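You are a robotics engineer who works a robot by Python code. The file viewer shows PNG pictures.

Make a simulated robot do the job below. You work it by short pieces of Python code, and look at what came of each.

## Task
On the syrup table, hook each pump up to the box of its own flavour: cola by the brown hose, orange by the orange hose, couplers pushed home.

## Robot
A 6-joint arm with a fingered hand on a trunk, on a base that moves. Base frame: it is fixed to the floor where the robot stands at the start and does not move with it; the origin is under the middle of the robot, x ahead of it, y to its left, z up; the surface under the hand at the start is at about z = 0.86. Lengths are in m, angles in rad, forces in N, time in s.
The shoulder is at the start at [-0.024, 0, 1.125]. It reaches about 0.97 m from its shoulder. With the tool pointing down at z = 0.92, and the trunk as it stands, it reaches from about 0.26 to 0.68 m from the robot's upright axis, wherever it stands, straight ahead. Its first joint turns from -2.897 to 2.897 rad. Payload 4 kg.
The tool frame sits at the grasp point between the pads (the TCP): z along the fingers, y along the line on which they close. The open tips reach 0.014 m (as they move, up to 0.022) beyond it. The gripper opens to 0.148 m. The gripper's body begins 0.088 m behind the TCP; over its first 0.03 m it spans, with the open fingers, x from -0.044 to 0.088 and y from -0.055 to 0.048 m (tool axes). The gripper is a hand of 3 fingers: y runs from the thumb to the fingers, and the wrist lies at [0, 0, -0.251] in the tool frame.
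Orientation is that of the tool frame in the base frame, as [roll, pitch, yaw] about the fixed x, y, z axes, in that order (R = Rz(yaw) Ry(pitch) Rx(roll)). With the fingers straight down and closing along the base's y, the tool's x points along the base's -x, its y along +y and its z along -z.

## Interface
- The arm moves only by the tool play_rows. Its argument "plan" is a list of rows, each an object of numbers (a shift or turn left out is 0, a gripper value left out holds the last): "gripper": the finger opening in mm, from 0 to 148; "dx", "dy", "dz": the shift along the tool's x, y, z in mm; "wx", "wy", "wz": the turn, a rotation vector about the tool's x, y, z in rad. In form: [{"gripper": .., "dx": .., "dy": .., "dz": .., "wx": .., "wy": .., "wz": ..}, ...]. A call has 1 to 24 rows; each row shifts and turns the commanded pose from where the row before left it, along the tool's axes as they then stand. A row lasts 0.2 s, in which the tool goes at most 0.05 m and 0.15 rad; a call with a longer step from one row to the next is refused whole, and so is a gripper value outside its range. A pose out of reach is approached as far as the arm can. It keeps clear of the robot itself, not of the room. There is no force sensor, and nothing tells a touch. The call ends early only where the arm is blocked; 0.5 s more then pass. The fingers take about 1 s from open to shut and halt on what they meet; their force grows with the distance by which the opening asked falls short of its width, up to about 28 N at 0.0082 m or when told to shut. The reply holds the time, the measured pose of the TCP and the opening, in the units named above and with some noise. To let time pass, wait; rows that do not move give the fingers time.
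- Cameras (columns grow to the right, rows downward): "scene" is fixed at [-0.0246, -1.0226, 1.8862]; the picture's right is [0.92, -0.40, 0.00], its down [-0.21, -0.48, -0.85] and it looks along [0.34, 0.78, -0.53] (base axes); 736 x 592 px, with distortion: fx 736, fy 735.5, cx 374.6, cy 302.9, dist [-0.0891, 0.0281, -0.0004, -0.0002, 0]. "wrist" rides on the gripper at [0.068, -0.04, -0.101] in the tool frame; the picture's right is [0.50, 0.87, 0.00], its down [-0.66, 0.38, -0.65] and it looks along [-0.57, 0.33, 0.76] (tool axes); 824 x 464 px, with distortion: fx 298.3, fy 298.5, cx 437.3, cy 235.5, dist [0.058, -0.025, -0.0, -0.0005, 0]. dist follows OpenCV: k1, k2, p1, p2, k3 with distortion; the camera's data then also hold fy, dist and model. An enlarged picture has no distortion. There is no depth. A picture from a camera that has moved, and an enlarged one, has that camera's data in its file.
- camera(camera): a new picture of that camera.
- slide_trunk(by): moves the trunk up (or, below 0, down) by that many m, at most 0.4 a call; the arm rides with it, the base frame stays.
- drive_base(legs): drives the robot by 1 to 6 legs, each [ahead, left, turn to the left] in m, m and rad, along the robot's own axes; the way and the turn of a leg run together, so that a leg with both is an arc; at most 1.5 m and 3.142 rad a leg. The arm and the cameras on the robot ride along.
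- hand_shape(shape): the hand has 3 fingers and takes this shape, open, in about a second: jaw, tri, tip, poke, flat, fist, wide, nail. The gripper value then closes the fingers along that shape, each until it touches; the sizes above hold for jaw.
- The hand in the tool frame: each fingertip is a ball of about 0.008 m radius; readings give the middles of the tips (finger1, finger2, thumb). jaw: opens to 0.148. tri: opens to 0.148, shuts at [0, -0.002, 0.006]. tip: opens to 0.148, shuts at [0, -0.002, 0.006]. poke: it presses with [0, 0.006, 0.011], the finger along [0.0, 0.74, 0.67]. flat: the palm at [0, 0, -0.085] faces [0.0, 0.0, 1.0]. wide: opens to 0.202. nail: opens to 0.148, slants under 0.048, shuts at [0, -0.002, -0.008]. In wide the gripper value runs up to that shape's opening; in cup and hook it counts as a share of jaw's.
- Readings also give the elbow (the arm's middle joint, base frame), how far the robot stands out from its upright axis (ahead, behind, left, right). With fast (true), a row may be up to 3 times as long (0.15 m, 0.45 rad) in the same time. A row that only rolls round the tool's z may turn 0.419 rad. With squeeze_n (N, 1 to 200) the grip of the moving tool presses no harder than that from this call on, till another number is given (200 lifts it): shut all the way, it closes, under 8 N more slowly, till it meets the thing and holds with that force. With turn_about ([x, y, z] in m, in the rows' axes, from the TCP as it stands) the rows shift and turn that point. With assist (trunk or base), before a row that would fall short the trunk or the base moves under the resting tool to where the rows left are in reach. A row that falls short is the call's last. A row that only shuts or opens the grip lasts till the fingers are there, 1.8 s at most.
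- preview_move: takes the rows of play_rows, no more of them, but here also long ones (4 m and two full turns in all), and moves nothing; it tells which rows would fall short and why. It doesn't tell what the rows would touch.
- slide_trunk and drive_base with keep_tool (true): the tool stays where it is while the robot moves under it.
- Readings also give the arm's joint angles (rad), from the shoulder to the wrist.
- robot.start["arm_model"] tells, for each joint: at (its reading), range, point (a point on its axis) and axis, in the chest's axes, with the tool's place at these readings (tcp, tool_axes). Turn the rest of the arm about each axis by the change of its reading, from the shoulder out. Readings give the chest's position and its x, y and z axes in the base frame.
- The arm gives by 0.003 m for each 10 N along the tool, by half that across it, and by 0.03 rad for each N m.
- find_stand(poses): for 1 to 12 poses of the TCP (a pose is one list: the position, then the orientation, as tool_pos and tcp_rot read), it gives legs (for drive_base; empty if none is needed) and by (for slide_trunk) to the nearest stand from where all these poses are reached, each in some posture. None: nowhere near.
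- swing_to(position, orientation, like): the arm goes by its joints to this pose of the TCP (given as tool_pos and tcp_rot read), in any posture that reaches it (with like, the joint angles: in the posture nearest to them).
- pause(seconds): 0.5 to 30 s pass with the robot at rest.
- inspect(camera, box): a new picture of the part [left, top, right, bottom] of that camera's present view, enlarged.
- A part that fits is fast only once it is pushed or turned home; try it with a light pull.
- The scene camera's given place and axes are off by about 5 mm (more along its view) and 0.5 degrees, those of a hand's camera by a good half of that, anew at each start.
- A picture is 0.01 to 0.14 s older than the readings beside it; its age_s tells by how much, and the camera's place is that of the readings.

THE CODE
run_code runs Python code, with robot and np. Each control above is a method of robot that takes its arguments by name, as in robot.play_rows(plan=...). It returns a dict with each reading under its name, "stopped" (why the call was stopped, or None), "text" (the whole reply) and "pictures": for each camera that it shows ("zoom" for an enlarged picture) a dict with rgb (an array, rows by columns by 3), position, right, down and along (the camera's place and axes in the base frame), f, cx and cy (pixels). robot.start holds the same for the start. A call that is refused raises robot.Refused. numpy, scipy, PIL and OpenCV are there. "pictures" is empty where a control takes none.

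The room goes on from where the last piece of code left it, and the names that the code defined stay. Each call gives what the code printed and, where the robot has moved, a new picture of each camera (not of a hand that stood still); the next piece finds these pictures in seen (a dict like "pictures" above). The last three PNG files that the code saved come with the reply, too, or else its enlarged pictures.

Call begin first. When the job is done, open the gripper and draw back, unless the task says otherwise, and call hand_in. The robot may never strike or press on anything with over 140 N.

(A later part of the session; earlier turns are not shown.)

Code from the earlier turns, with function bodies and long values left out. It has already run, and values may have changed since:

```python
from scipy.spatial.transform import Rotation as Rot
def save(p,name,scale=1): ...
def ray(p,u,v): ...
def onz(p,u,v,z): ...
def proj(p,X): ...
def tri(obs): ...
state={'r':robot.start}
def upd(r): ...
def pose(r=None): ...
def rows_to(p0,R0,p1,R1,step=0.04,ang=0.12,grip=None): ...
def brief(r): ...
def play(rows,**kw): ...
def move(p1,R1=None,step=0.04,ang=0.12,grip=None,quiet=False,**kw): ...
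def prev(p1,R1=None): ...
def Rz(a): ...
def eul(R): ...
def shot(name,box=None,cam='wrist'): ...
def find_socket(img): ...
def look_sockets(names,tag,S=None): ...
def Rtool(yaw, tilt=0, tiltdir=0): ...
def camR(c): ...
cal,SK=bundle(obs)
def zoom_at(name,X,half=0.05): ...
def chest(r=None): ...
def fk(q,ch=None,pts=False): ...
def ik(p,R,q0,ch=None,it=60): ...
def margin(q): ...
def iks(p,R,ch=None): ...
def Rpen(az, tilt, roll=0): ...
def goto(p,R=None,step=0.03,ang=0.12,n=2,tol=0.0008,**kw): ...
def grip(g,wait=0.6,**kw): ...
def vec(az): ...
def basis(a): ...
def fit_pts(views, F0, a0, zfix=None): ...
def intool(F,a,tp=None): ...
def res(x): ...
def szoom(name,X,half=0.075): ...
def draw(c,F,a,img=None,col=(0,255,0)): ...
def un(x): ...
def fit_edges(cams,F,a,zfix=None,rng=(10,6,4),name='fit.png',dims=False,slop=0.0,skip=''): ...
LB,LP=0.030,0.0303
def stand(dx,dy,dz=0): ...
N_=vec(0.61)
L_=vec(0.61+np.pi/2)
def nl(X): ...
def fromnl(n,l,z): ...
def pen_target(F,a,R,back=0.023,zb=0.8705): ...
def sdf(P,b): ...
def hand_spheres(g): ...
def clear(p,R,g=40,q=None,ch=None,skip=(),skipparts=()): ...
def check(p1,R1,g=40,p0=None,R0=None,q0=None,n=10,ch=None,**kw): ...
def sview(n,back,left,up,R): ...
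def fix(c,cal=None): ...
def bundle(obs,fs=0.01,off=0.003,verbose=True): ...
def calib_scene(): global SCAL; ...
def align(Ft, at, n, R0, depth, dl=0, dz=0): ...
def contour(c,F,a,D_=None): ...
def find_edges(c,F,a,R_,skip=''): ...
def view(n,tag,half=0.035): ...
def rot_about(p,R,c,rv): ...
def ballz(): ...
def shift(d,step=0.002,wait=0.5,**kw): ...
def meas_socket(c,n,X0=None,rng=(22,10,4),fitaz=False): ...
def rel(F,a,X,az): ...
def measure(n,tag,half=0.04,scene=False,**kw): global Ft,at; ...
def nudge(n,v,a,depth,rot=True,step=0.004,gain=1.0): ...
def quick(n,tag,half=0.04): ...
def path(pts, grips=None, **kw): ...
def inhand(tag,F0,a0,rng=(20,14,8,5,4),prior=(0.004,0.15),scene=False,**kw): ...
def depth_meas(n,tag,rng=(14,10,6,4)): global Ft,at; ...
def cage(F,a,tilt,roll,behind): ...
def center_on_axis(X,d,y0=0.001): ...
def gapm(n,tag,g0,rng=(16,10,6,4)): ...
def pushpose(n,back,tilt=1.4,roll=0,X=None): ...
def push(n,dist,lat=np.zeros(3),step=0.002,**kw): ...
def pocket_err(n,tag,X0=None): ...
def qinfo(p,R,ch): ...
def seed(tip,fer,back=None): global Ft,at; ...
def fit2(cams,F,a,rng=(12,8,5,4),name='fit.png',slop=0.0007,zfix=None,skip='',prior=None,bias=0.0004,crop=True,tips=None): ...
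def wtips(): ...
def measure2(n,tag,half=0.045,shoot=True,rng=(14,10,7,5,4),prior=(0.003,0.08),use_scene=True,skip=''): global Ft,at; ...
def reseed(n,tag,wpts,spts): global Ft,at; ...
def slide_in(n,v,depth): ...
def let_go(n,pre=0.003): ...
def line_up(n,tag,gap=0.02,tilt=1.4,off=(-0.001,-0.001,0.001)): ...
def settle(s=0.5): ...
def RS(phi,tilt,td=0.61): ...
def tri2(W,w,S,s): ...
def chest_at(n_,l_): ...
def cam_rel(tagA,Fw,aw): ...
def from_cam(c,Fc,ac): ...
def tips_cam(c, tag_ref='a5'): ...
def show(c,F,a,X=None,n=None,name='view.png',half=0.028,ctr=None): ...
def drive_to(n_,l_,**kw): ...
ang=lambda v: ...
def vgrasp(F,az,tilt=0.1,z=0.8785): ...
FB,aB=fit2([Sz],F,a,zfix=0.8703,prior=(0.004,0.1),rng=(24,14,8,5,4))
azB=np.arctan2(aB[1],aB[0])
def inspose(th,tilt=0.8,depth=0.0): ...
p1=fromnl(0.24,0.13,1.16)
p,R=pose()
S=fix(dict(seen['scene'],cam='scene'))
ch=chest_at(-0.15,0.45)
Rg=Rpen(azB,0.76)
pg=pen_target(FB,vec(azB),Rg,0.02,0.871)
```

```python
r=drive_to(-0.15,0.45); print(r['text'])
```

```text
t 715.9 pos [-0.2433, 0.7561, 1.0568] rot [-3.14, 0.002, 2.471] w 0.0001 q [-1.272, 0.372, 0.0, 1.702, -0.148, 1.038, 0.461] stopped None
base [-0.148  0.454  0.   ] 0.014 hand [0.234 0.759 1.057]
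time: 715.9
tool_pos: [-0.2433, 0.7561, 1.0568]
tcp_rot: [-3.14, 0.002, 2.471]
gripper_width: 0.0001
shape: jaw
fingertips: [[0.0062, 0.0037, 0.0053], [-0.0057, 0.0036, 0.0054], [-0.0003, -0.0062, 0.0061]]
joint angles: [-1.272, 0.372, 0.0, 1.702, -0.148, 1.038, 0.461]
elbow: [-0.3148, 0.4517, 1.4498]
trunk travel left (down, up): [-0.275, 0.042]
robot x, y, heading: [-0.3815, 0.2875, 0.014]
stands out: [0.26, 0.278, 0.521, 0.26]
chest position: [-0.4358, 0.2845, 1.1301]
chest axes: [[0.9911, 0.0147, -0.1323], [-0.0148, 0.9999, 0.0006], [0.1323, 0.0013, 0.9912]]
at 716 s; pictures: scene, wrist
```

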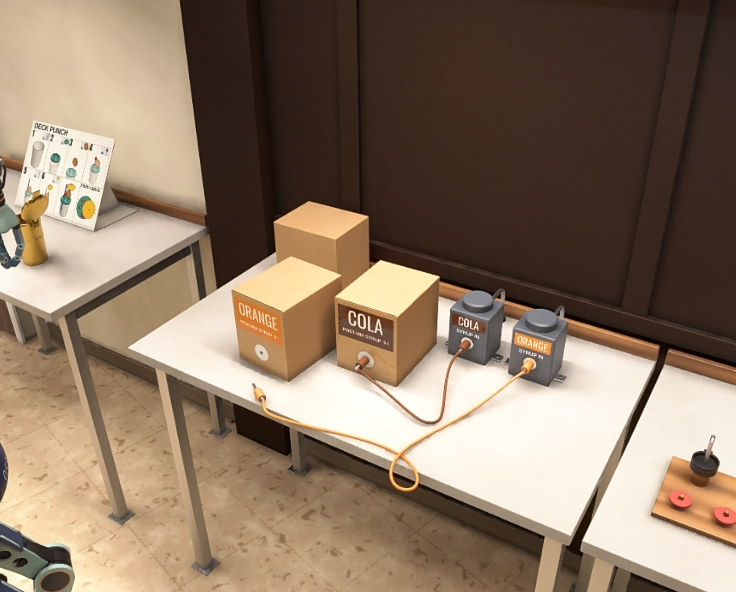

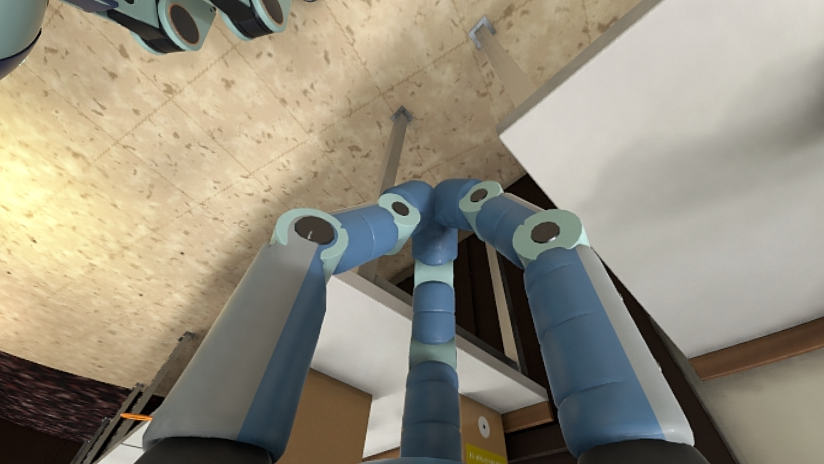

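```python
p,R=pose()
pa,Ra=inspose(0.4,0.8,-0.05); pa=pa+[0,0,0.07]
print(nl(pa))
pm=fromnl(0.26,0.45,1.02); Rm=R@Rot.from_rotvec(Rot.from_matrix(R.T@Ra).as_rotvec()*0.5).as_matrix()
c=check(pm,Rm,0); print(c); c2=check(pa,Ra,0,pm,Rm,c['q']); print(c2)
rows=rows_to(p,R,pm,Rm,0.08,0.25)+rows_to(pm,Rm,pa,Ra,0.08,0.25)
print(robot.preview_move(plan=rows)['text'])
```

```text
[0.318 0.116 0.992]
{'clear': (0.153, 'table', 'tip'), 'margin': 0.42, 'jump': 0.11, 'err': 0.0, 'q': array([-0.26,  0.17,  0.  ,  2.14,  0.76,  0.8 ,  0.28])}
{'clear': (0.079, 'ob', 'dist'), 'margin': 0.44, 'jump': 0.13, 'err': 0.0, 'q': array([0.32, 0.53, 0.  , 1.77, 1.22, 0.85, 1.  ])}
would fall short: row 1, 2, 3, 4, 5, 6, 7, 8, 9, 10, 11, 12, 13, 14 (row 1: the arm would meet the robot's body; short by 0.04 m and 0.192 rad; another posture of the arm reaches the last pose; with assist the robot looks for a place from which the rows are in reach)
fingertips at the last pose, as now bent (base frame): [[0.201, 0.277, 0.985], [0.191, 0.284, 0.985], [0.2, 0.286, 0.992]]
at 716 s; pictures: scene, wrist
```

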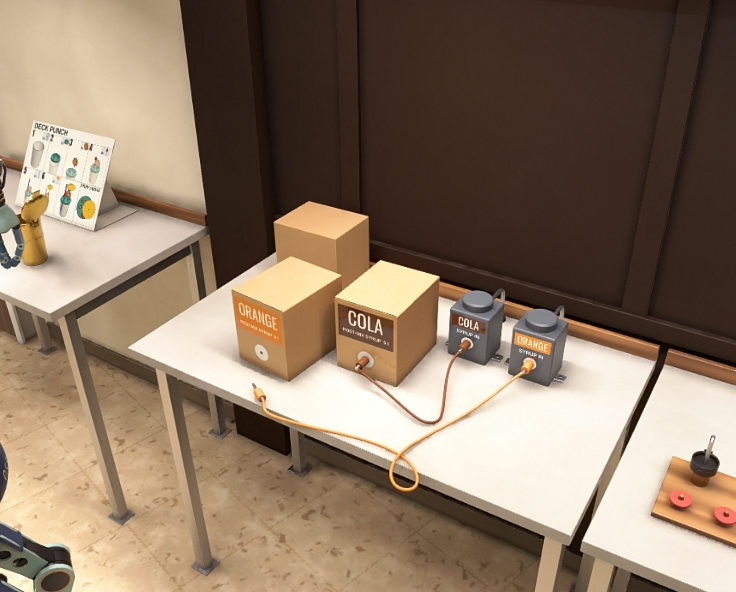

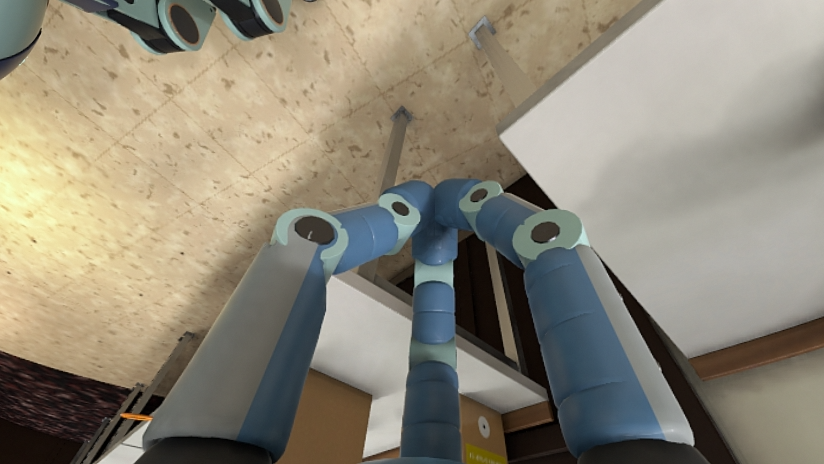

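```python
q0=np.array(state['r']['joint angles']); qa=np.array(c2['q'])
qm=q0.copy(); qm[1]=0.53; qm[3]=1.62; qm[5]=1.0
qs=[q0+(qm-q0)*t for t in (0.5,1)]+[qm+(qa-qm)*t for t in np.linspace(0,1,13)[1:]]
pts=[fk(q)[:2] for q in qs]
for (pp,RR),q in zip(pts,qs): print(np.round(nl(pp),3),clear(pp,RR,0,q))
rows=[];p0,R0=pose()
for pp,RR in pts: rows+=rows_to(p0,R0,pp,RR,0.2,0.5); p0,R0=pp,RR
print(len(rows)); print(robot.preview_move(plan=rows)['text'])
```

```text
[0.244 0.772 1.029] (0.323, 'table', 'dist')
[0.251 0.783 1.   ] (0.318, 'table', 'dist')
[0.272 0.743 0.989] (0.27, 'table', 'knuckle')
[0.292 0.702 0.981] (0.224, 'table', 'knuckle')
[0.311 0.659 0.974] (0.183, 'table', 'knuckle')
[0.329 0.614 0.97 ] (0.147, 'table', 'knuckle')
[0.345 0.566 0.967] (0.116, 'table', 'dist')
[0.359 0.514 0.966] (0.095, 'table', 'tip')
[0.369 0.458 0.966] (0.091, 'table', 'tip')
[0.375 0.396 0.968] (0.093, 'table', 'tip')
[0.374 0.331 0.971] (0.059, 'ob', 'cam')
[0.365 0.261 0.976] (0.028, 'ob', 'cam')
[0.346 0.19  0.982] (0.055, 'ob', 'cam')
[0.317 0.117 0.989] (0.081, 'ob', 'dist')
14
every row is in reach
fingertips at the last pose, as now bent (base frame): [[0.199, 0.276, 0.982], [0.189, 0.283, 0.982], [0.198, 0.285, 0.989]]
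at 716 s; pictures: scene, wrist
```

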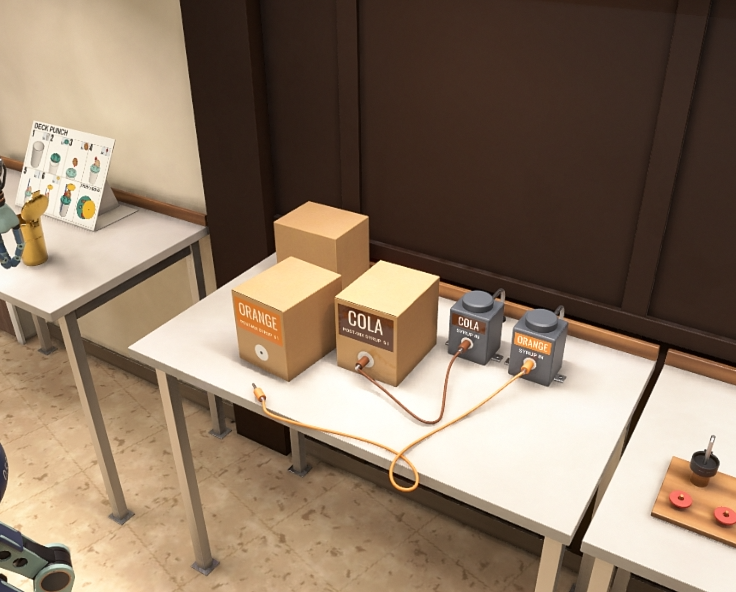

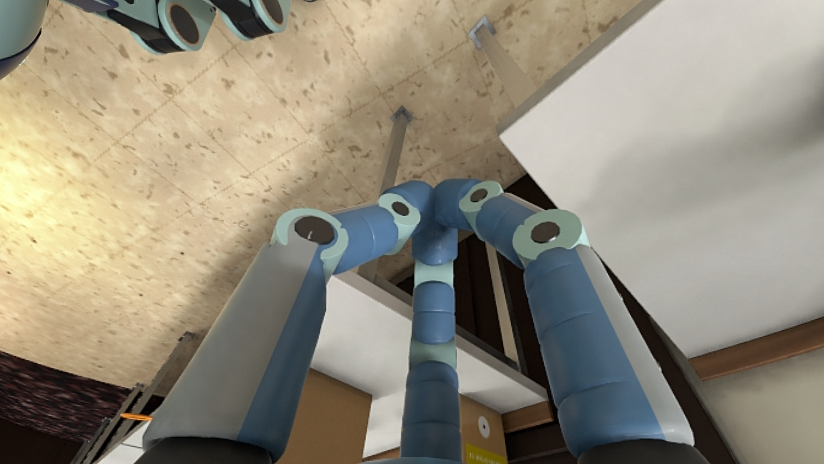

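```python
pts2=[]
for pp,RR in pts:
    v=nl(pp); v2=fromnl(min(pp@N_,0.335),pp@L_,max(pp[2],0.98)); pts2.append((v2,RR))
print([clear(pp,RR,0)[0] for pp,RR in pts2])
rows=[];p0,R0=pose()
for pp,RR in pts2: rows+=rows_to(p0,R0,pp,RR,0.2,0.5); p0,R0=pp,RR
t=robot.preview_move(plan=rows)['text']; print(t)
if t.startswith('every'):
    r=path(pts2); r=settle(); brief(r); print(nl(pose()[0]))
```

```text
[0.323, 0.318, 0.27, 0.224, 0.187, 0.155, 0.127, 0.109, 0.105, 0.105, 0.076, 0.054, 0.065, 0.081]
every row is in reach
fingertips at the last pose, as now bent (base frame): [[0.199, 0.276, 0.982], [0.189, 0.283, 0.982], [0.198, 0.285, 0.989]]
t 722.4 pos [0.1943, 0.2814, 0.9873] rot [-2.343, 0.006, -0.643] w 0.0001 q [0.314, 0.534, 0.0, 1.766, 1.22, 0.848, 1.002] stopped None
[0.32  0.119 0.987]
at 722 s; pictures: scene, wrist
```

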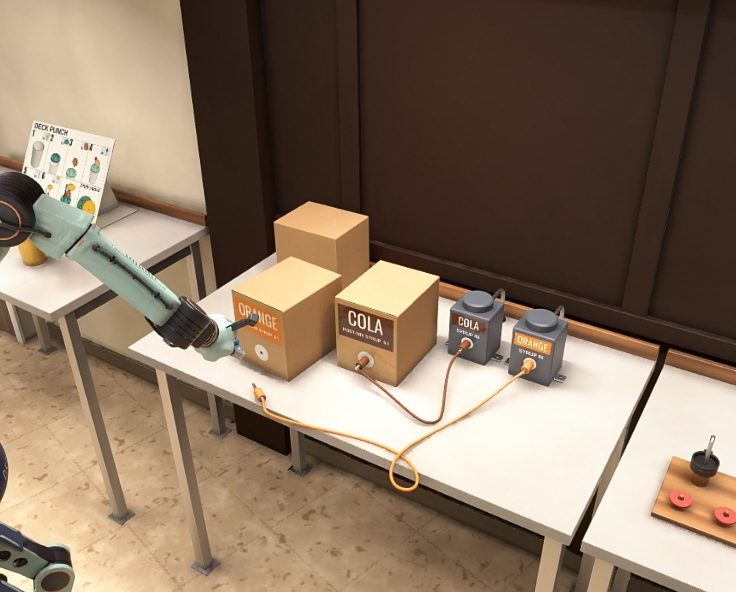

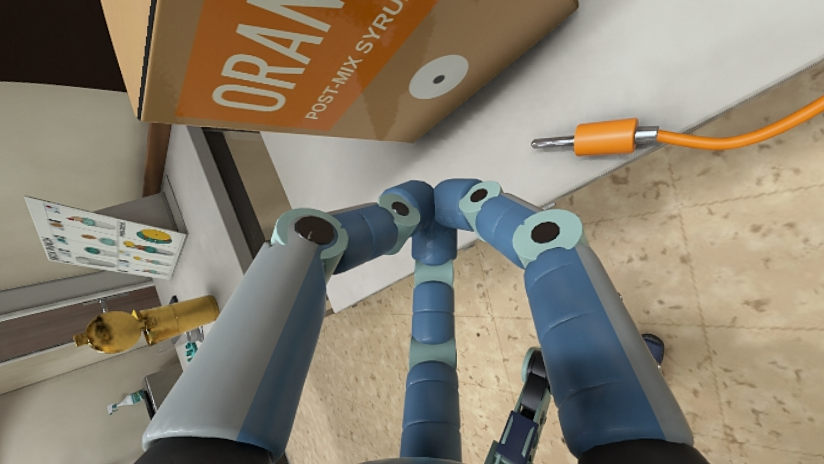

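```python
A=zoom_at('c0',FB,0.05); F0,a0=fit2([A],FB,vec(azB),rng=(24,16,10,6,4),zfix=0.8703,prior=(0.006,0.15))
Xs={}
for th in (0.45,0.0):
    p1,R1=inspose(th,0.8,-0.008); print(check(p1,R1,0))
    goto(p1,R1,step=0.02,n=1)
    for k in range(2):
        A=zoom_at('dry%d%d'%(th*100,k),SK['ob'][:3],0.04); Xs[th,k]=meas_socket(A,'ob')[0]; settle()
save(A,'raw.png')
```

```text
fit F [0.2328 0.2602 0.8704] az 1.654 el 0.015 sd [0.7 0.7 0.5] [0.004 0.01 ] cost 11.1 n [90] nuis [[-0.0, -0.0, 0.2, -0.2, -0.1, 0.1, -0.0, 0.1, 0.2]]
{'clear': (0.036, 'ob', 'dist'), 'margin': 0.81, 'jump': 0.02, 'err': 0.0, 'q': array([0.26, 0.73, 0.  , 1.6 , 1.25, 0.83, 0.95])}
t 724.8 pos [0.2326, 0.2968, 0.9217] rot [-2.342, -0.003, -0.596] w 0.0001 q [0.264, 0.728, 0.0, 1.607, 1.253, 0.824, 0.949] stopped None
socket [0.268  0.3419 0.9143] az 0.527 d [-0.4 -1.7  3.2] n 72 med 0.49
socket [0.268  0.342  0.9143] az 0.527 d [-0.4 -1.6  3.3] n 72 med 0.5
{'clear': (0.037, 'ob', 'dist'), 'margin': 0.63, 'jump': 0.09, 'err': 0.0, 'q': array([0.14, 0.59, 0.  , 1.93, 1.94, 0.5 , 0.67])}
t 728.9 pos [0.2187, 0.3131, 0.9217] rot [-2.343, -0.003, -1.043] w 0.0001 q [0.145, 0.586, 0.0, 1.929, 1.941, 0.503, 0.674] stopped None
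socket [0.2665 0.3408 0.914 ] az 0.527 d [-1.9 -2.9  3. ] n 72 med 0.51
socket [0.2666 0.3407 0.914 ] az 0.527 d [-1.9 -2.9  3. ] n 72 med 0.52
at 730 s; pictures: scene, wrist, fit.png, raw.png
```

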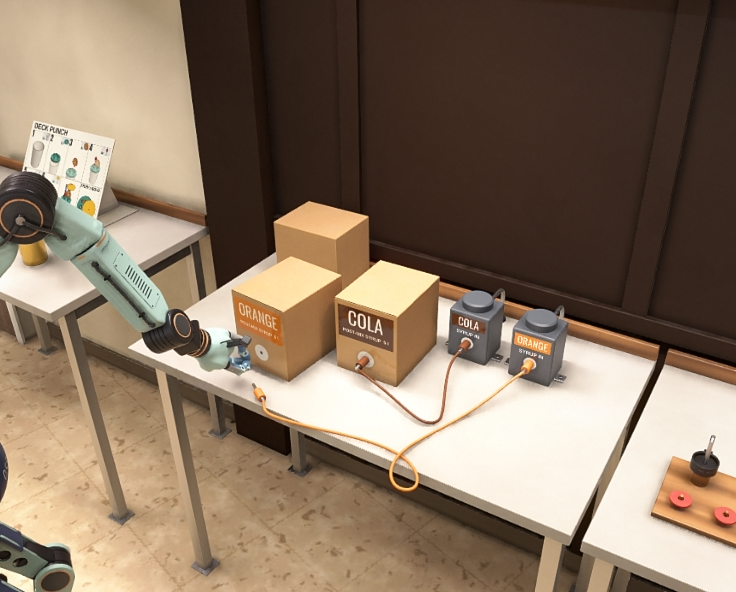

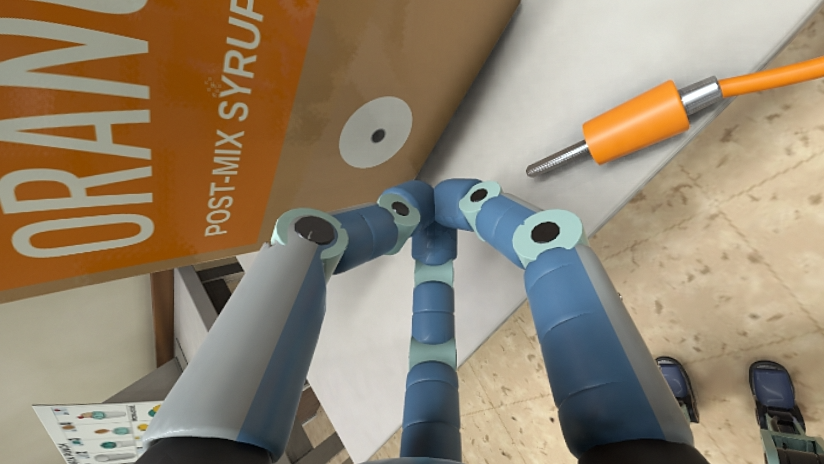

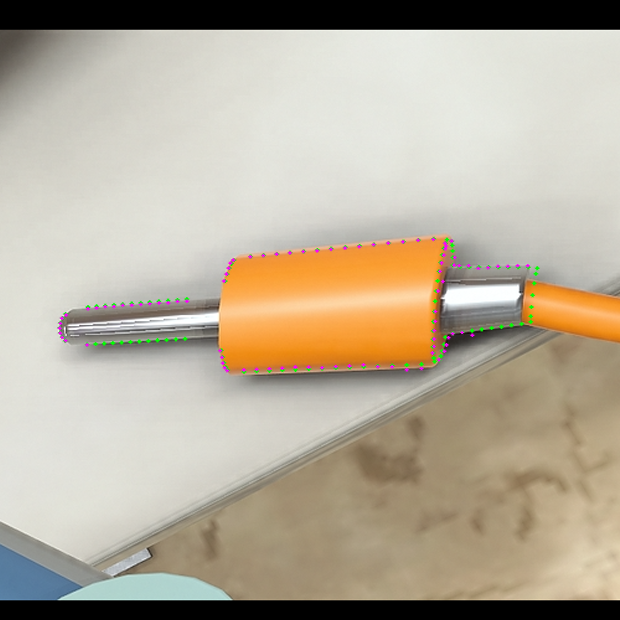

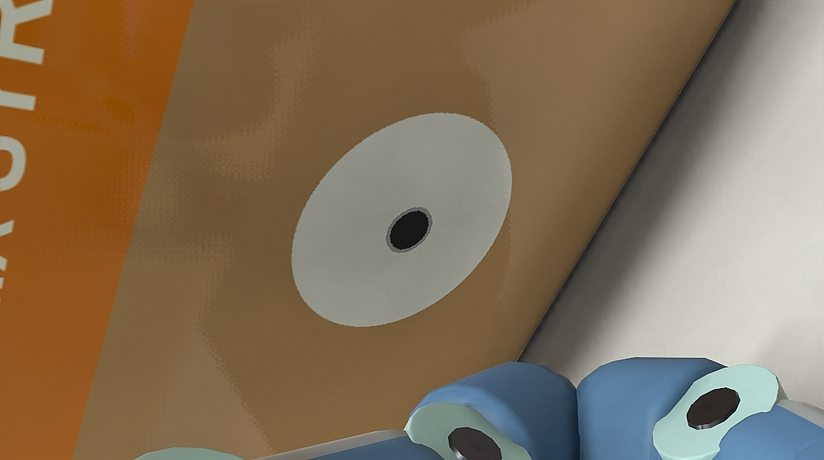

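```python
FB,aB=F0,a0; azB=float(np.arctan2(aB[1],aB[0]))
Rg=Rpen(azB,0.76); pg=pen_target(FB,vec(azB),Rg,0.02,0.871)
p,R=pose(); ph=pg+[0,0,0.028]
print(check(ph+[0,0,0.02],Rg,32), nl(ph))
r=move(ph+[0,0,0.025],Rg,step=0.02,ang=0.1)
grip(32,0.5,squeeze_n=8)
goto(ph,Rg,step=0.01,n=1)
A=zoom_at('c1',FB-aB*0.005,0.045); F1,a1=fit2([A],FB,aB,rng=(20,14,8,5,4),prior=(0.006,0.1))
F2,a2=fit2([A],F1,a1,rng=(8,5,4),zfix=0.8703,name='fit2.png')
print(ballz(), [np.round(nl(t),3) for t in wtips()])
```

```text
{'clear': (0.032, 'ob', 'tip'), 'margin': 0.5, 'jump': 0.23, 'err': 0.0, 'q': array([0.33, 1.06, 0.  , 0.84, 0.73, 1.5 , 0.96])} [0.332 0.066 0.91 ]
t 732.7 pos [0.2333, 0.2434, 0.9339] rot [-2.38, 0.001, 0.083] w 0.0001 q [0.333, 1.059, 0.0, 0.838, 0.731, 1.51, 0.967] stopped None
grip 32 w 0.0307 [[21.8, 12.9, 6.3], [-20.0, 12.7, 5.2], [0.1, -24.2, 5.7]]
t 737.0 pos [0.2341, 0.2434, 0.9114] rot [-2.38, 0.001, 0.081] w 0.0307 q [0.332, 1.1, 0.0, 0.826, 0.735, 1.487, 0.951] stopped None
fit F [0.2315 0.261  0.8708] az 1.65 el 0.006 sd [0.9 0.8 1.2] [0.005 0.009] cost 4.5 n [77] nuis [[-0.0, 0.0, 0.0, -0.1, 0.4, 0.2, -0.1, 0.1, -0.0]]
fit F [0.2313 0.2611 0.8704] az 1.649 el 0.006 sd [0.8 0.8 0.5] [0.005 0.009] cost 3.8 n [78] nuis [[-0.0, 0.0, 0.1, -0.1, 0.4, 0.2, -0.0, 0.1, 0.0]]
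[0.8979 0.8989 0.924 ] [array([0.348, 0.05 , 0.898]), array([0.311, 0.071, 0.899]), array([0.342, 0.084, 0.924])]
at 737 s; pictures: scene, wrist, fit.png, fit2.png
```

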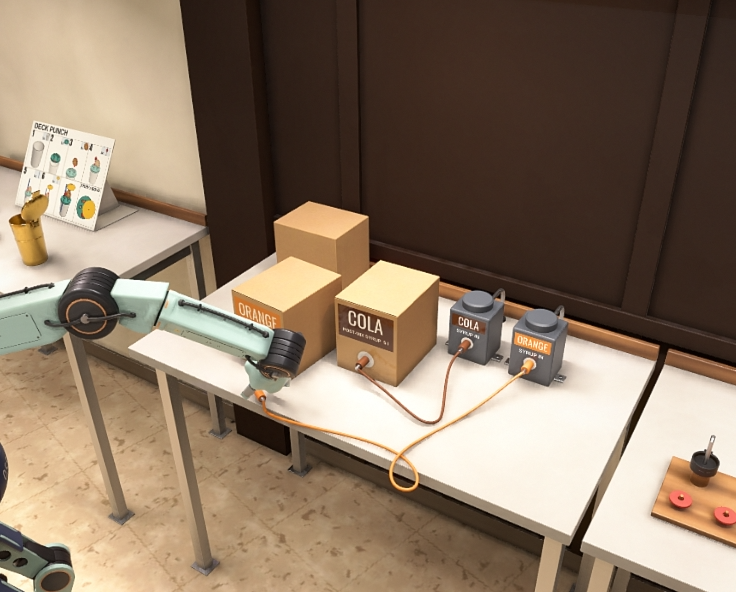

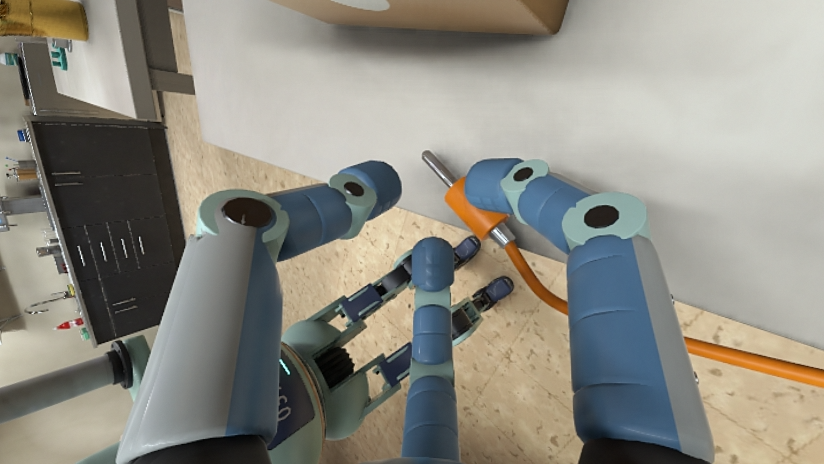

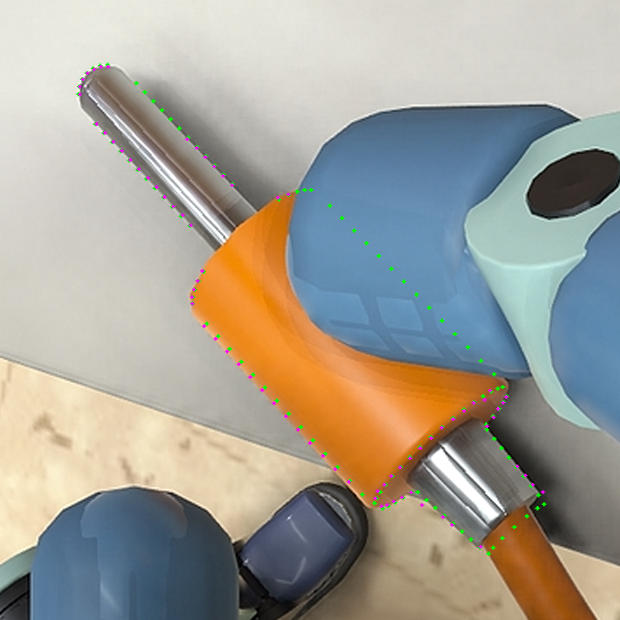

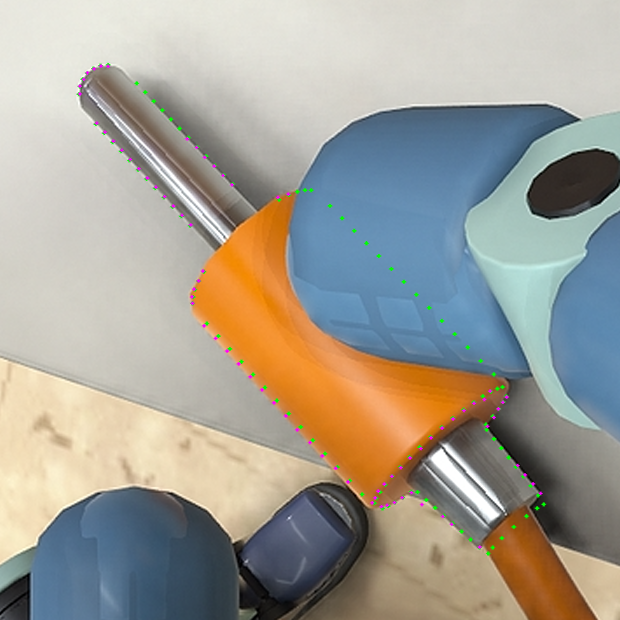

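```python
FB,aB=F2,a2; azB=float(np.arctan2(aB[1],aB[0]))
Rg=Rpen(azB,0.76); pg=pen_target(FB,vec(azB),Rg,0.02,0.871)
goto(pg+[0,0,0.003],Rg,step=0.005,n=1); print(ballz())
A=zoom_at('c2',FB-aB*0.005,0.045); F1,a1=fit2([A],FB,aB,rng=(12,8,5,4),prior=(0.004,0.1))
def tiprel(F,a):
    l=np.cross([0,0,1],a); l/=np.linalg.norm(l); u=np.cross(a,l)
    for nm,t in zip(['f1','f2','th'],wtips()): e=t-F; print(nm,'along %.1f left %.1f up %.1f'%(1000*e@a,1000*e@l,1000*e@u))
tiprel(F1,a1)
```

```text
t 739.9 pos [0.2324, 0.2465, 0.8844] rot [-2.383, -0.007, 0.083] w 0.0307 q [0.328, 1.121, 0.0, 0.857, 0.74, 1.438, 0.911] stopped None
[0.8711 0.8717 0.8969]
fit F [0.2328 0.2609 0.8722] az 1.651 el 0.001 sd [0.9 0.8 1.1] [0.006 0.01 ] cost 9.4 n [93] nuis [[0.0, -0.0, 0.1, -0.1, 0.2, 0.1, -0.1, 0.1, 0.1]]
f1 along -19.3 left -20.4 up -1.0
f2 along -20.0 left 21.4 up -0.4
th along 7.2 left 1.6 up 24.7
at 740 s; pictures: scene, wrist, fit.png
```

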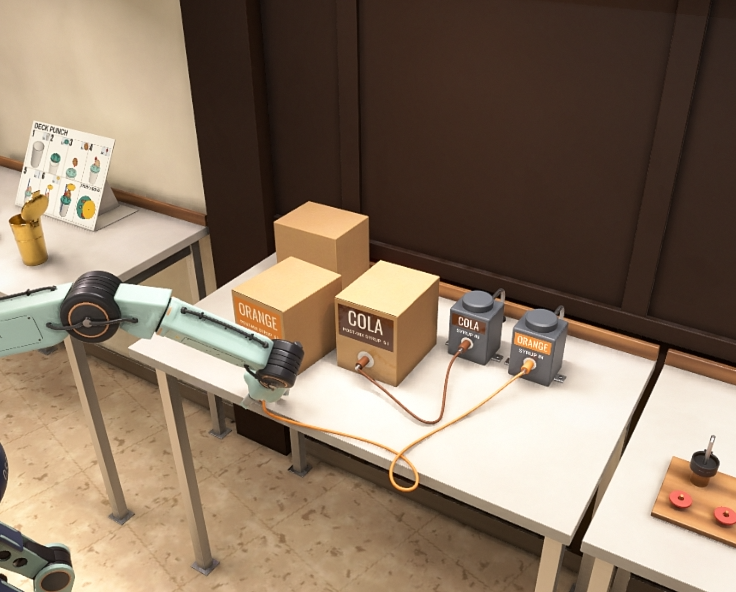

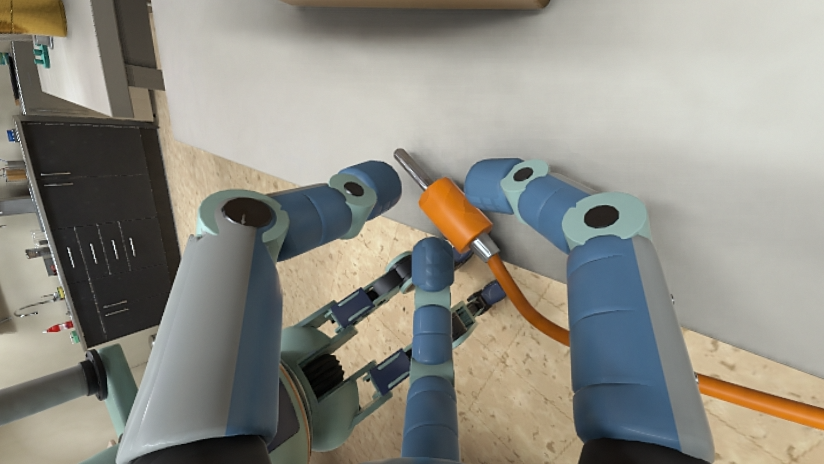

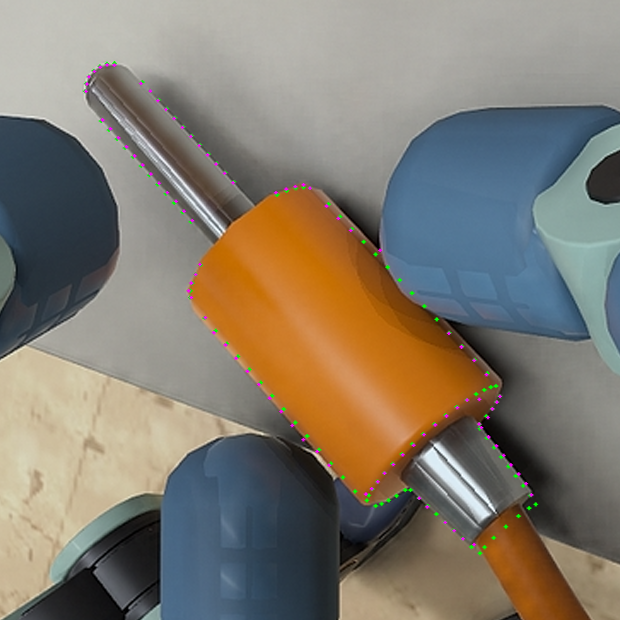

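```python
r=shift(-vec(azB)*0.004-vec(azB+np.pi/2)*0.0004,wait=0)
grip(26,0.5)
for k in range(2):
    r=shift([0,0,-0.0025]); print(r['tool_pos'],ballz(),r['fingertips'])
A=zoom_at('c3',FB-aB*0.005,0.045); F1,a1=fit2([A],F1,a1,rng=(12,8,5,4),prior=(0.004,0.1)); tiprel(F1,a1)
```

```text
grip 26 w 0.0236 [[18.7, 11.2, 6.0], [-18.1, 10.8, 6.0], [0.1, -20.9, 6.4]]
[0.233, 0.2423, 0.8831] [0.8712 0.8712 0.8928] [[0.0187, 0.0112, 0.006], [-0.0181, 0.0108, 0.006], [0.0001, -0.0209, 0.0064]]
[0.2319, 0.2416, 0.8804] [0.8685 0.8692 0.8901] [[0.0187, 0.0112, 0.006], [-0.0178, 0.0103, 0.0055], [0.0001, -0.0209, 0.0064]]
fit F [0.2312 0.2615 0.8724] az 1.654 el 0.002 sd [0.9 0.8 1.1] [0.006 0.009] cost 10.2 n [83] nuis [[-0.1, 0.0, 0.0, -0.1, 0.1, 0.2, -0.1, 0.1, 0.0]]
f1 along -23.9 left -17.8 up -3.9
f2 along -23.6 left 18.7 up -3.2
th along -0.3 left 0.9 up 17.7
at 745 s; pictures: scene, wrist, fit.png
```

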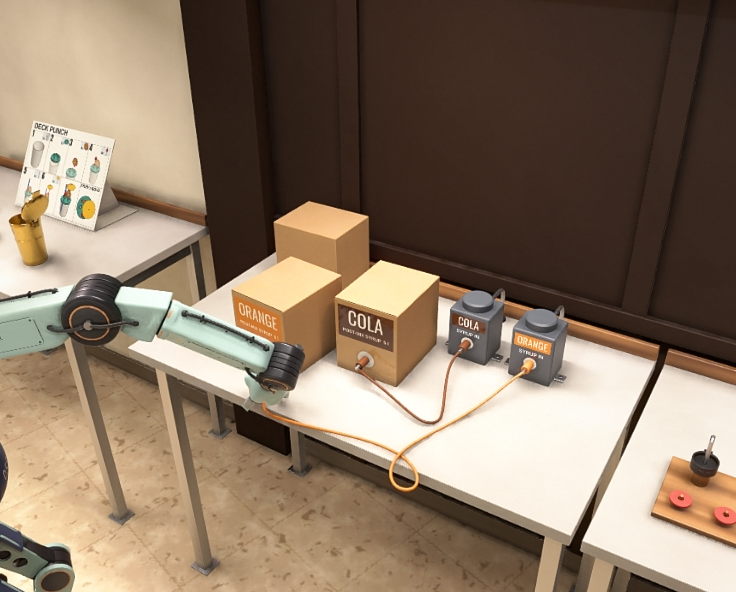

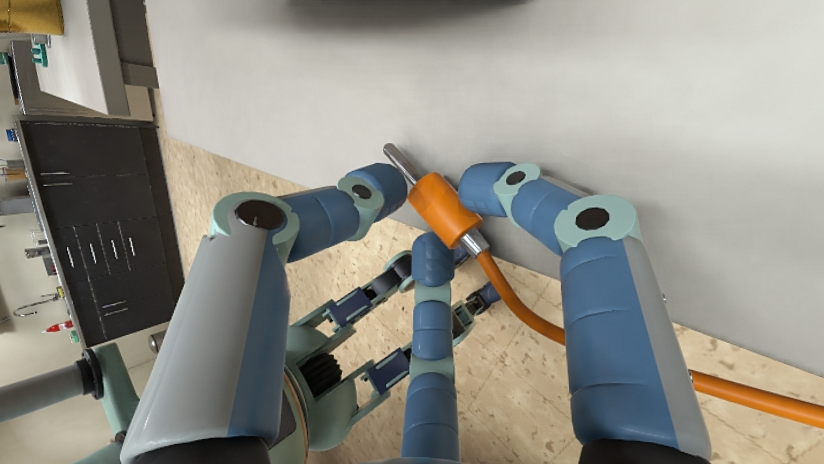

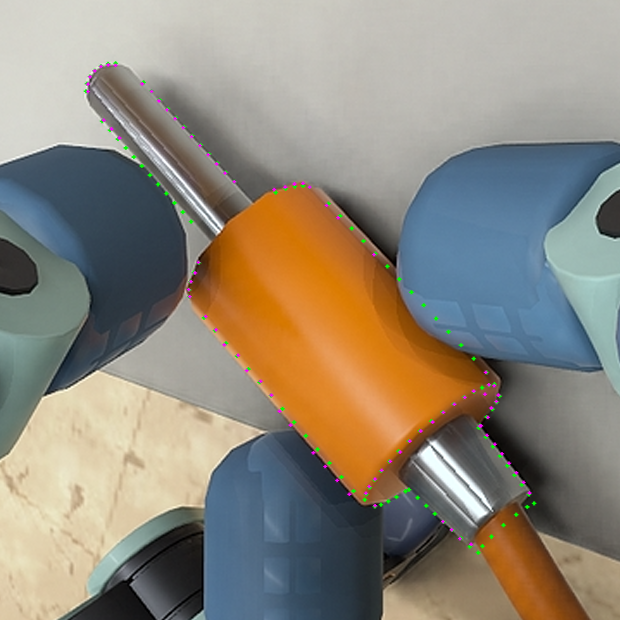

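```python
r=shift([0,0,-0.0015]); print(r['tool_pos'],ballz(),r['fingertips'])
grip(10,0.5,squeeze_n=8)
A=zoom_at('c4',FB-aB*0.005,0.045); F1,a1=fit2([A],F1,a1,rng=(16,12,8,5,4),prior=(0.004,0.1),tips=wtips()); tiprel(F1,a1); Ft,at=intool(F1,a1)
```

```text
[0.2322, 0.2414, 0.8795] [0.8681 0.8677 0.8892] [[0.0177, 0.0106, 0.0058], [-0.0179, 0.0105, 0.0061], [0.0001, -0.0209, 0.0064]]
grip 10 w 0.0184 [[14.2, 7.1, 5.2], [-14.8, 6.7, 4.6], [0.2, -12.3, 3.7]]
fit F [0.2296 0.2617 0.8715] az 1.673 el -0.07 sd [0.7 0.7 0.8] [0.005 0.007] cost 9.5 n [68] nuis [[-0.1, 0.0, -0.0, -0.1, -0.1, 0.2, -0.0, 0.1, 0.3]]
f1 along -21.2 left -14.8 up -1.6
f2 along -20.8 left 14.2 up -1.1
th along -9.0 left -1.0 up 13.6
in tool: face [-1.  -8.3 19.5] axis [-0.019 -0.676  0.737] tip [ -1.6 -28.8  41.8]
at 748 s; pictures: scene, wrist, fit.png
```

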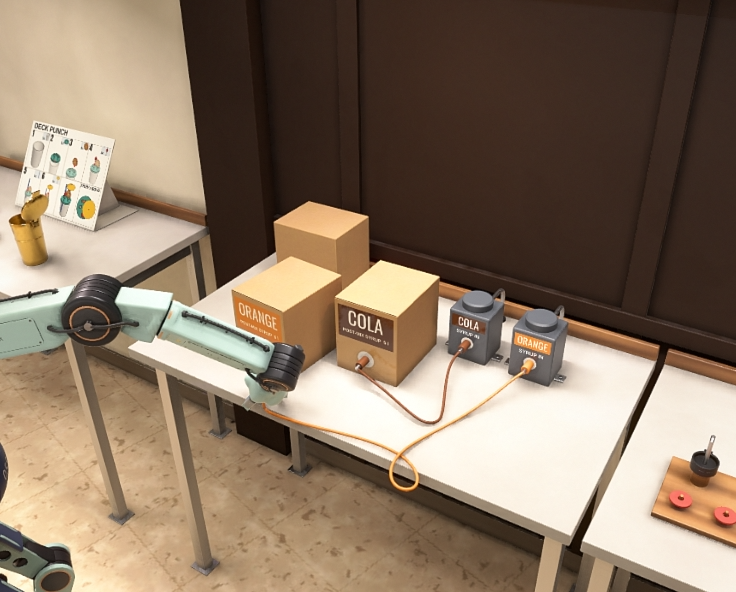

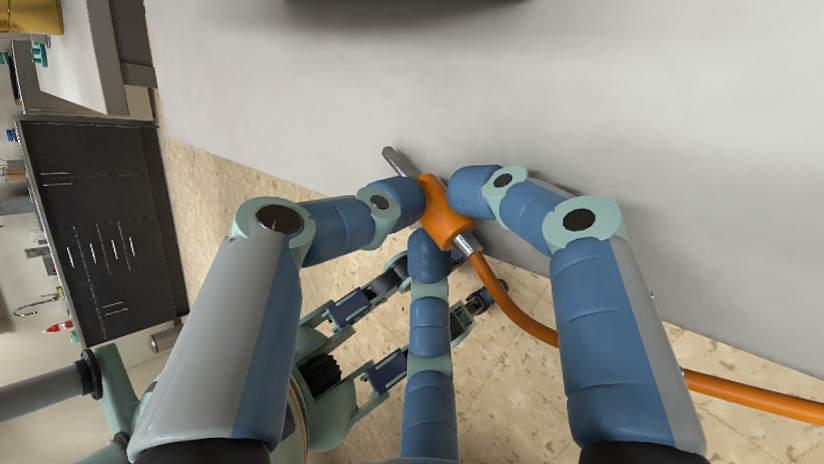

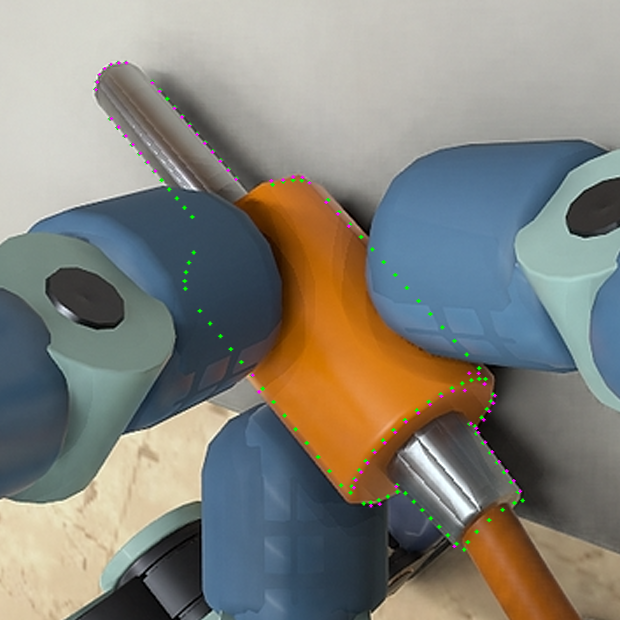

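```python
XS=np.array([0.268,0.342,0.914]); D=vec(0.526); Lf=vec(0.526+np.pi/2)
def tpose(th,depth,X=None,Ft_=None,at_=None,tilt=0.76,dl=0,dz=0):
    X=XS if X is None else X; Ft_=Ft if Ft_ is None else Ft_; at_=at if at_ is None else at_
    R0=Rpen(0.526+th,tilt); a=R0@at_; ax=np.cross(a,vec(0.526+th)); R=Rot.from_rotvec(ax).as_matrix()@R0
    return X+D*depth+Lf*dl+[0,0,dz]-R@(Ft_+at_*LP),R
for th,dp in ((0.85,-0.008),(0.6,0.003),(0.3,0.007),(0,0.013)): print(th,clear(*tpose(th,dp),g=18))
p,R=pose(); p1,R1=tpose(0.85,-0.008)
assert clear(p1,R1,18)[0]>0.006
pm=p+[0,0,0.012]+N_*0.004
rows=rows_to(p,R,p+[0,0,0.004],R,0.002)+rows_to(p+[0,0,0.004],R,pm,R,0.004)+rows_to(pm,R,p1,R1,0.007,0.05)
r=play(rows); r=settle(); brief(r); print(r['fingertips'])
p,R=pose(); F=p+R@Ft; a=R@at
A=zoom_at('d0',F+a*0.008,0.045); Bz=szoom('d0s',F+a*0.02,0.06)
F0,a0=from_cam(A,*cam_rel('c4',F1,a1)); X,az=meas_socket(A,'ob',X0=XS); rel(F0,a0,X,az); show(A,F0,a0,X,'ob',half=0.04,ctr=F0+a0*0.005); save(Bz,'raw.png')
```

```text
0.85 (0.023, 'ob', 'dist')
0.6 (0.018, 'ob', 'dist')
0.3 (0.019, 'ob', 'tip')
0 (0.015, 'ob', 'tip')
t 751.5 pos [0.2526, 0.2872, 0.9188] rot [-2.317, -0.002, -0.214] w 0.0191 q [0.295, 0.944, 0.0, 1.157, 0.949, 1.201, 1.005] stopped None
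[[0.0152, 0.0079, 0.0058], [-0.0157, 0.0071, 0.005], [0.0, -0.0136, 0.0033]]
socket [0.2691 0.341  0.9153] az 0.528 d [ 0.7 -2.7  4.3] n 72 med 0.45
tip rel hole mm (depth,left,up) [-9.1 -0.2 -1.1] yaw err 0.849 el -0.004
at 752 s; pictures: scene, wrist, view.png, raw.png
```

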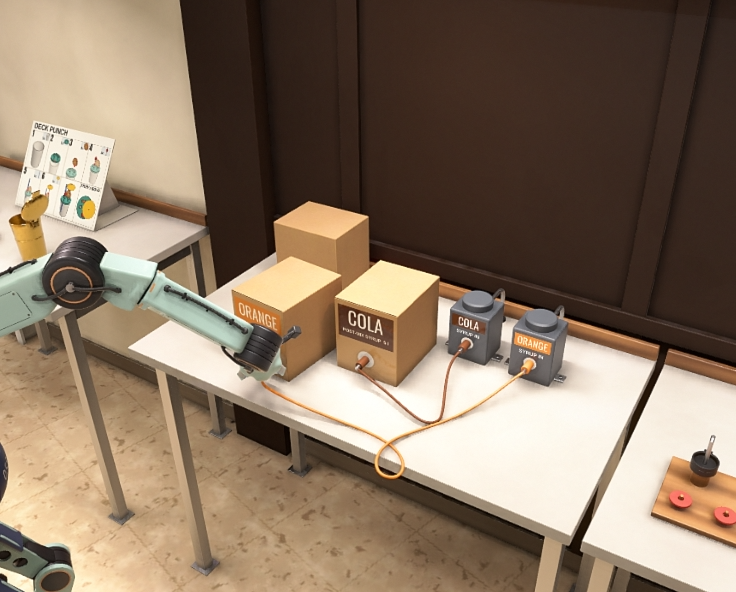

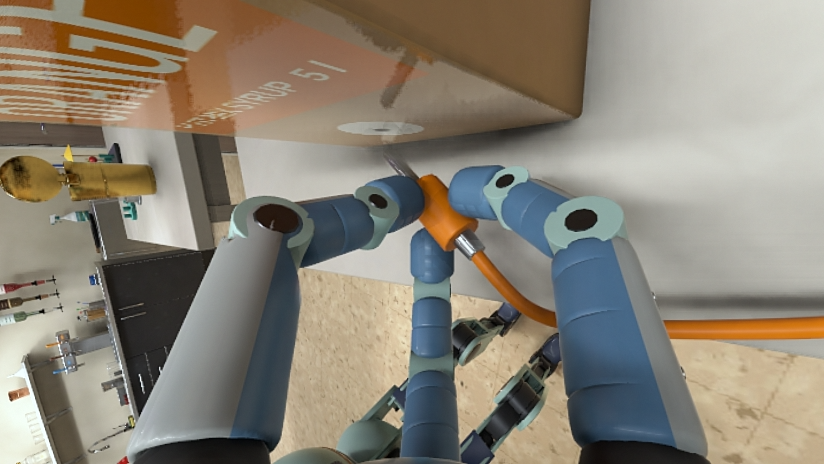

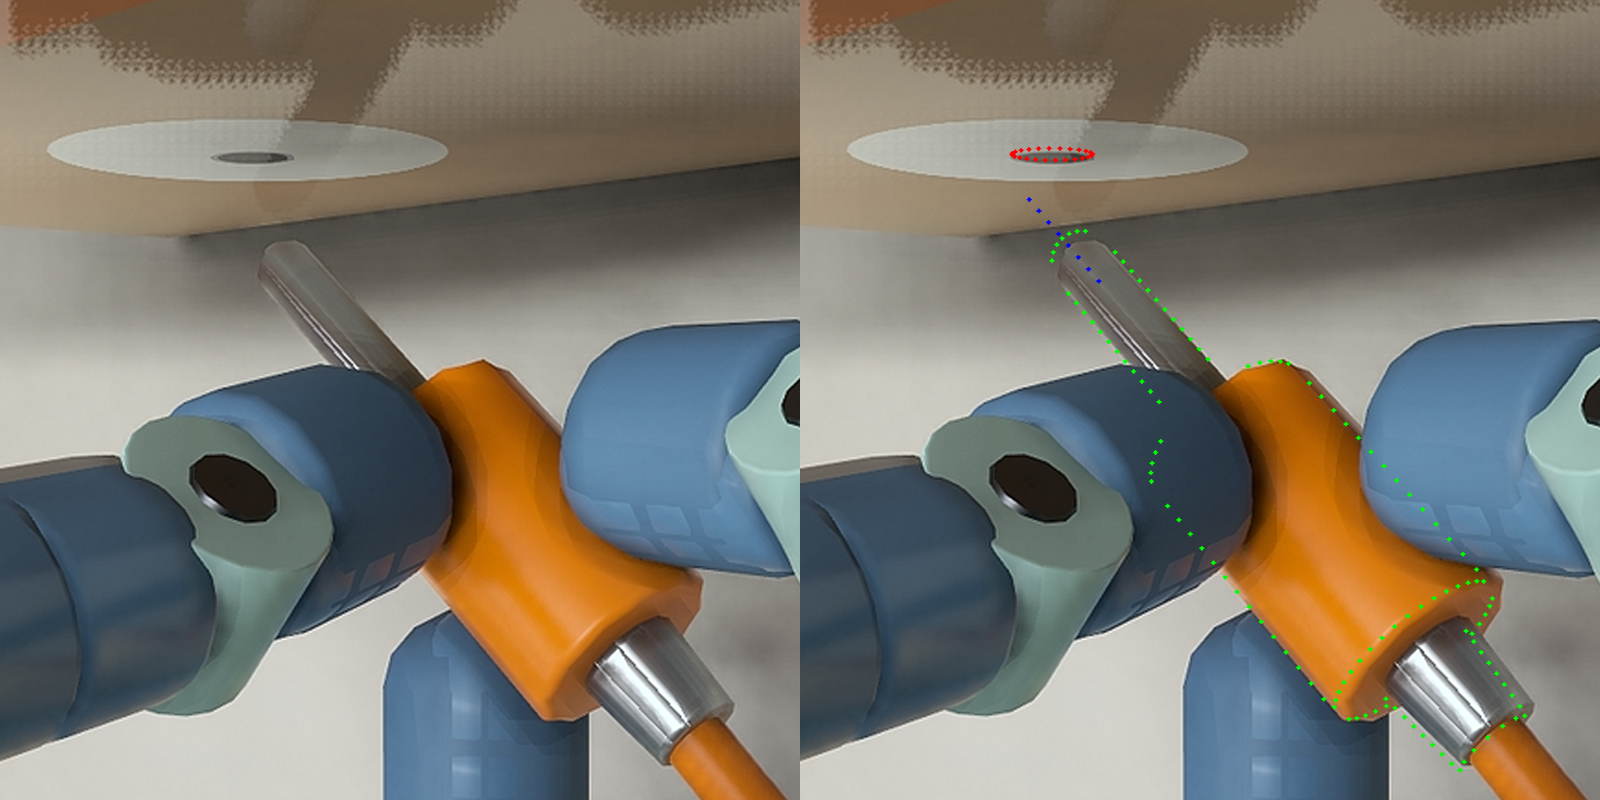

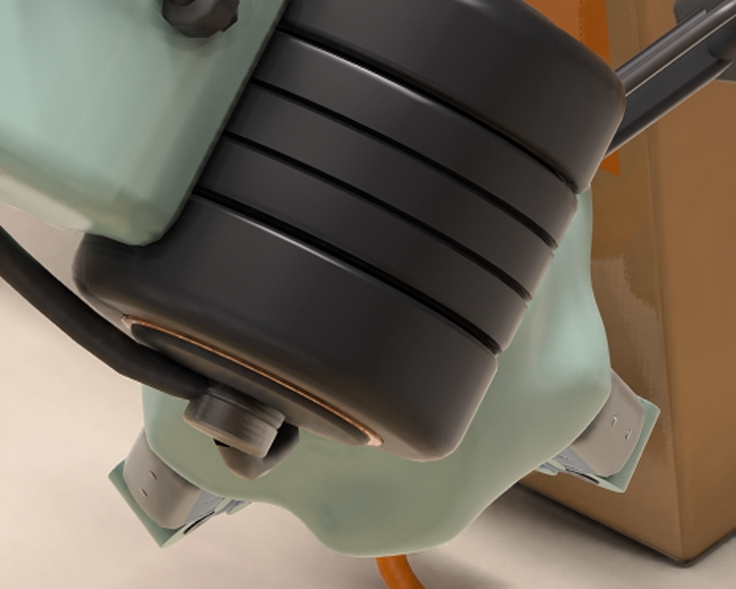

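```python
F0=F0-a0*0.001; Fc,ac=cam_rel('d0',F0,a0)
p,R=pose(); T=F0+a0*LP
pp,RR=rot_about(p,R,T,[0,0,-0.40]); pp=pp+(X+D*-0.004-T)
r=play(rows_to(p,R,pp,RR,0.003,0.08)); r=settle(); brief(r); print(r['fingertips'])
p,R=pose(); F=p+R@Ft; a=R@at
A=zoom_at('d1',F+a*0.008,0.045); Bz=szoom('d1s',F+a*0.02,0.05)
F0,a0=from_cam(A,Fc,ac); X,az=meas_socket(A,'ob',X0=XS); rel(F0,a0,X,az); show(A,F0,a0,X,'ob',half=0.04,ctr=F0+a0*0.005); save(Bz,'raw.png')
```

```text
t 753.8 pos [0.2378, 0.2983, 0.9199] rot [-2.318, 0.002, -0.613] w 0.0189 q [0.265, 0.744, 0.0, 1.597, 1.29, 0.829, 0.935] stopped None
[[0.0152, 0.0079, 0.0058], [-0.0141, 0.0074, 0.0044], [0.0, -0.0136, 0.0033]]
socket [0.2677 0.3412 0.9148] az 0.526 d [-0.8 -2.4  3.7] n 68 med 0.41
tip rel hole mm (depth,left,up) [-2.9  0.2 -1.5] yaw err 0.452 el -0.005
at 754 s; pictures: scene, wrist, view.png, raw.png
```

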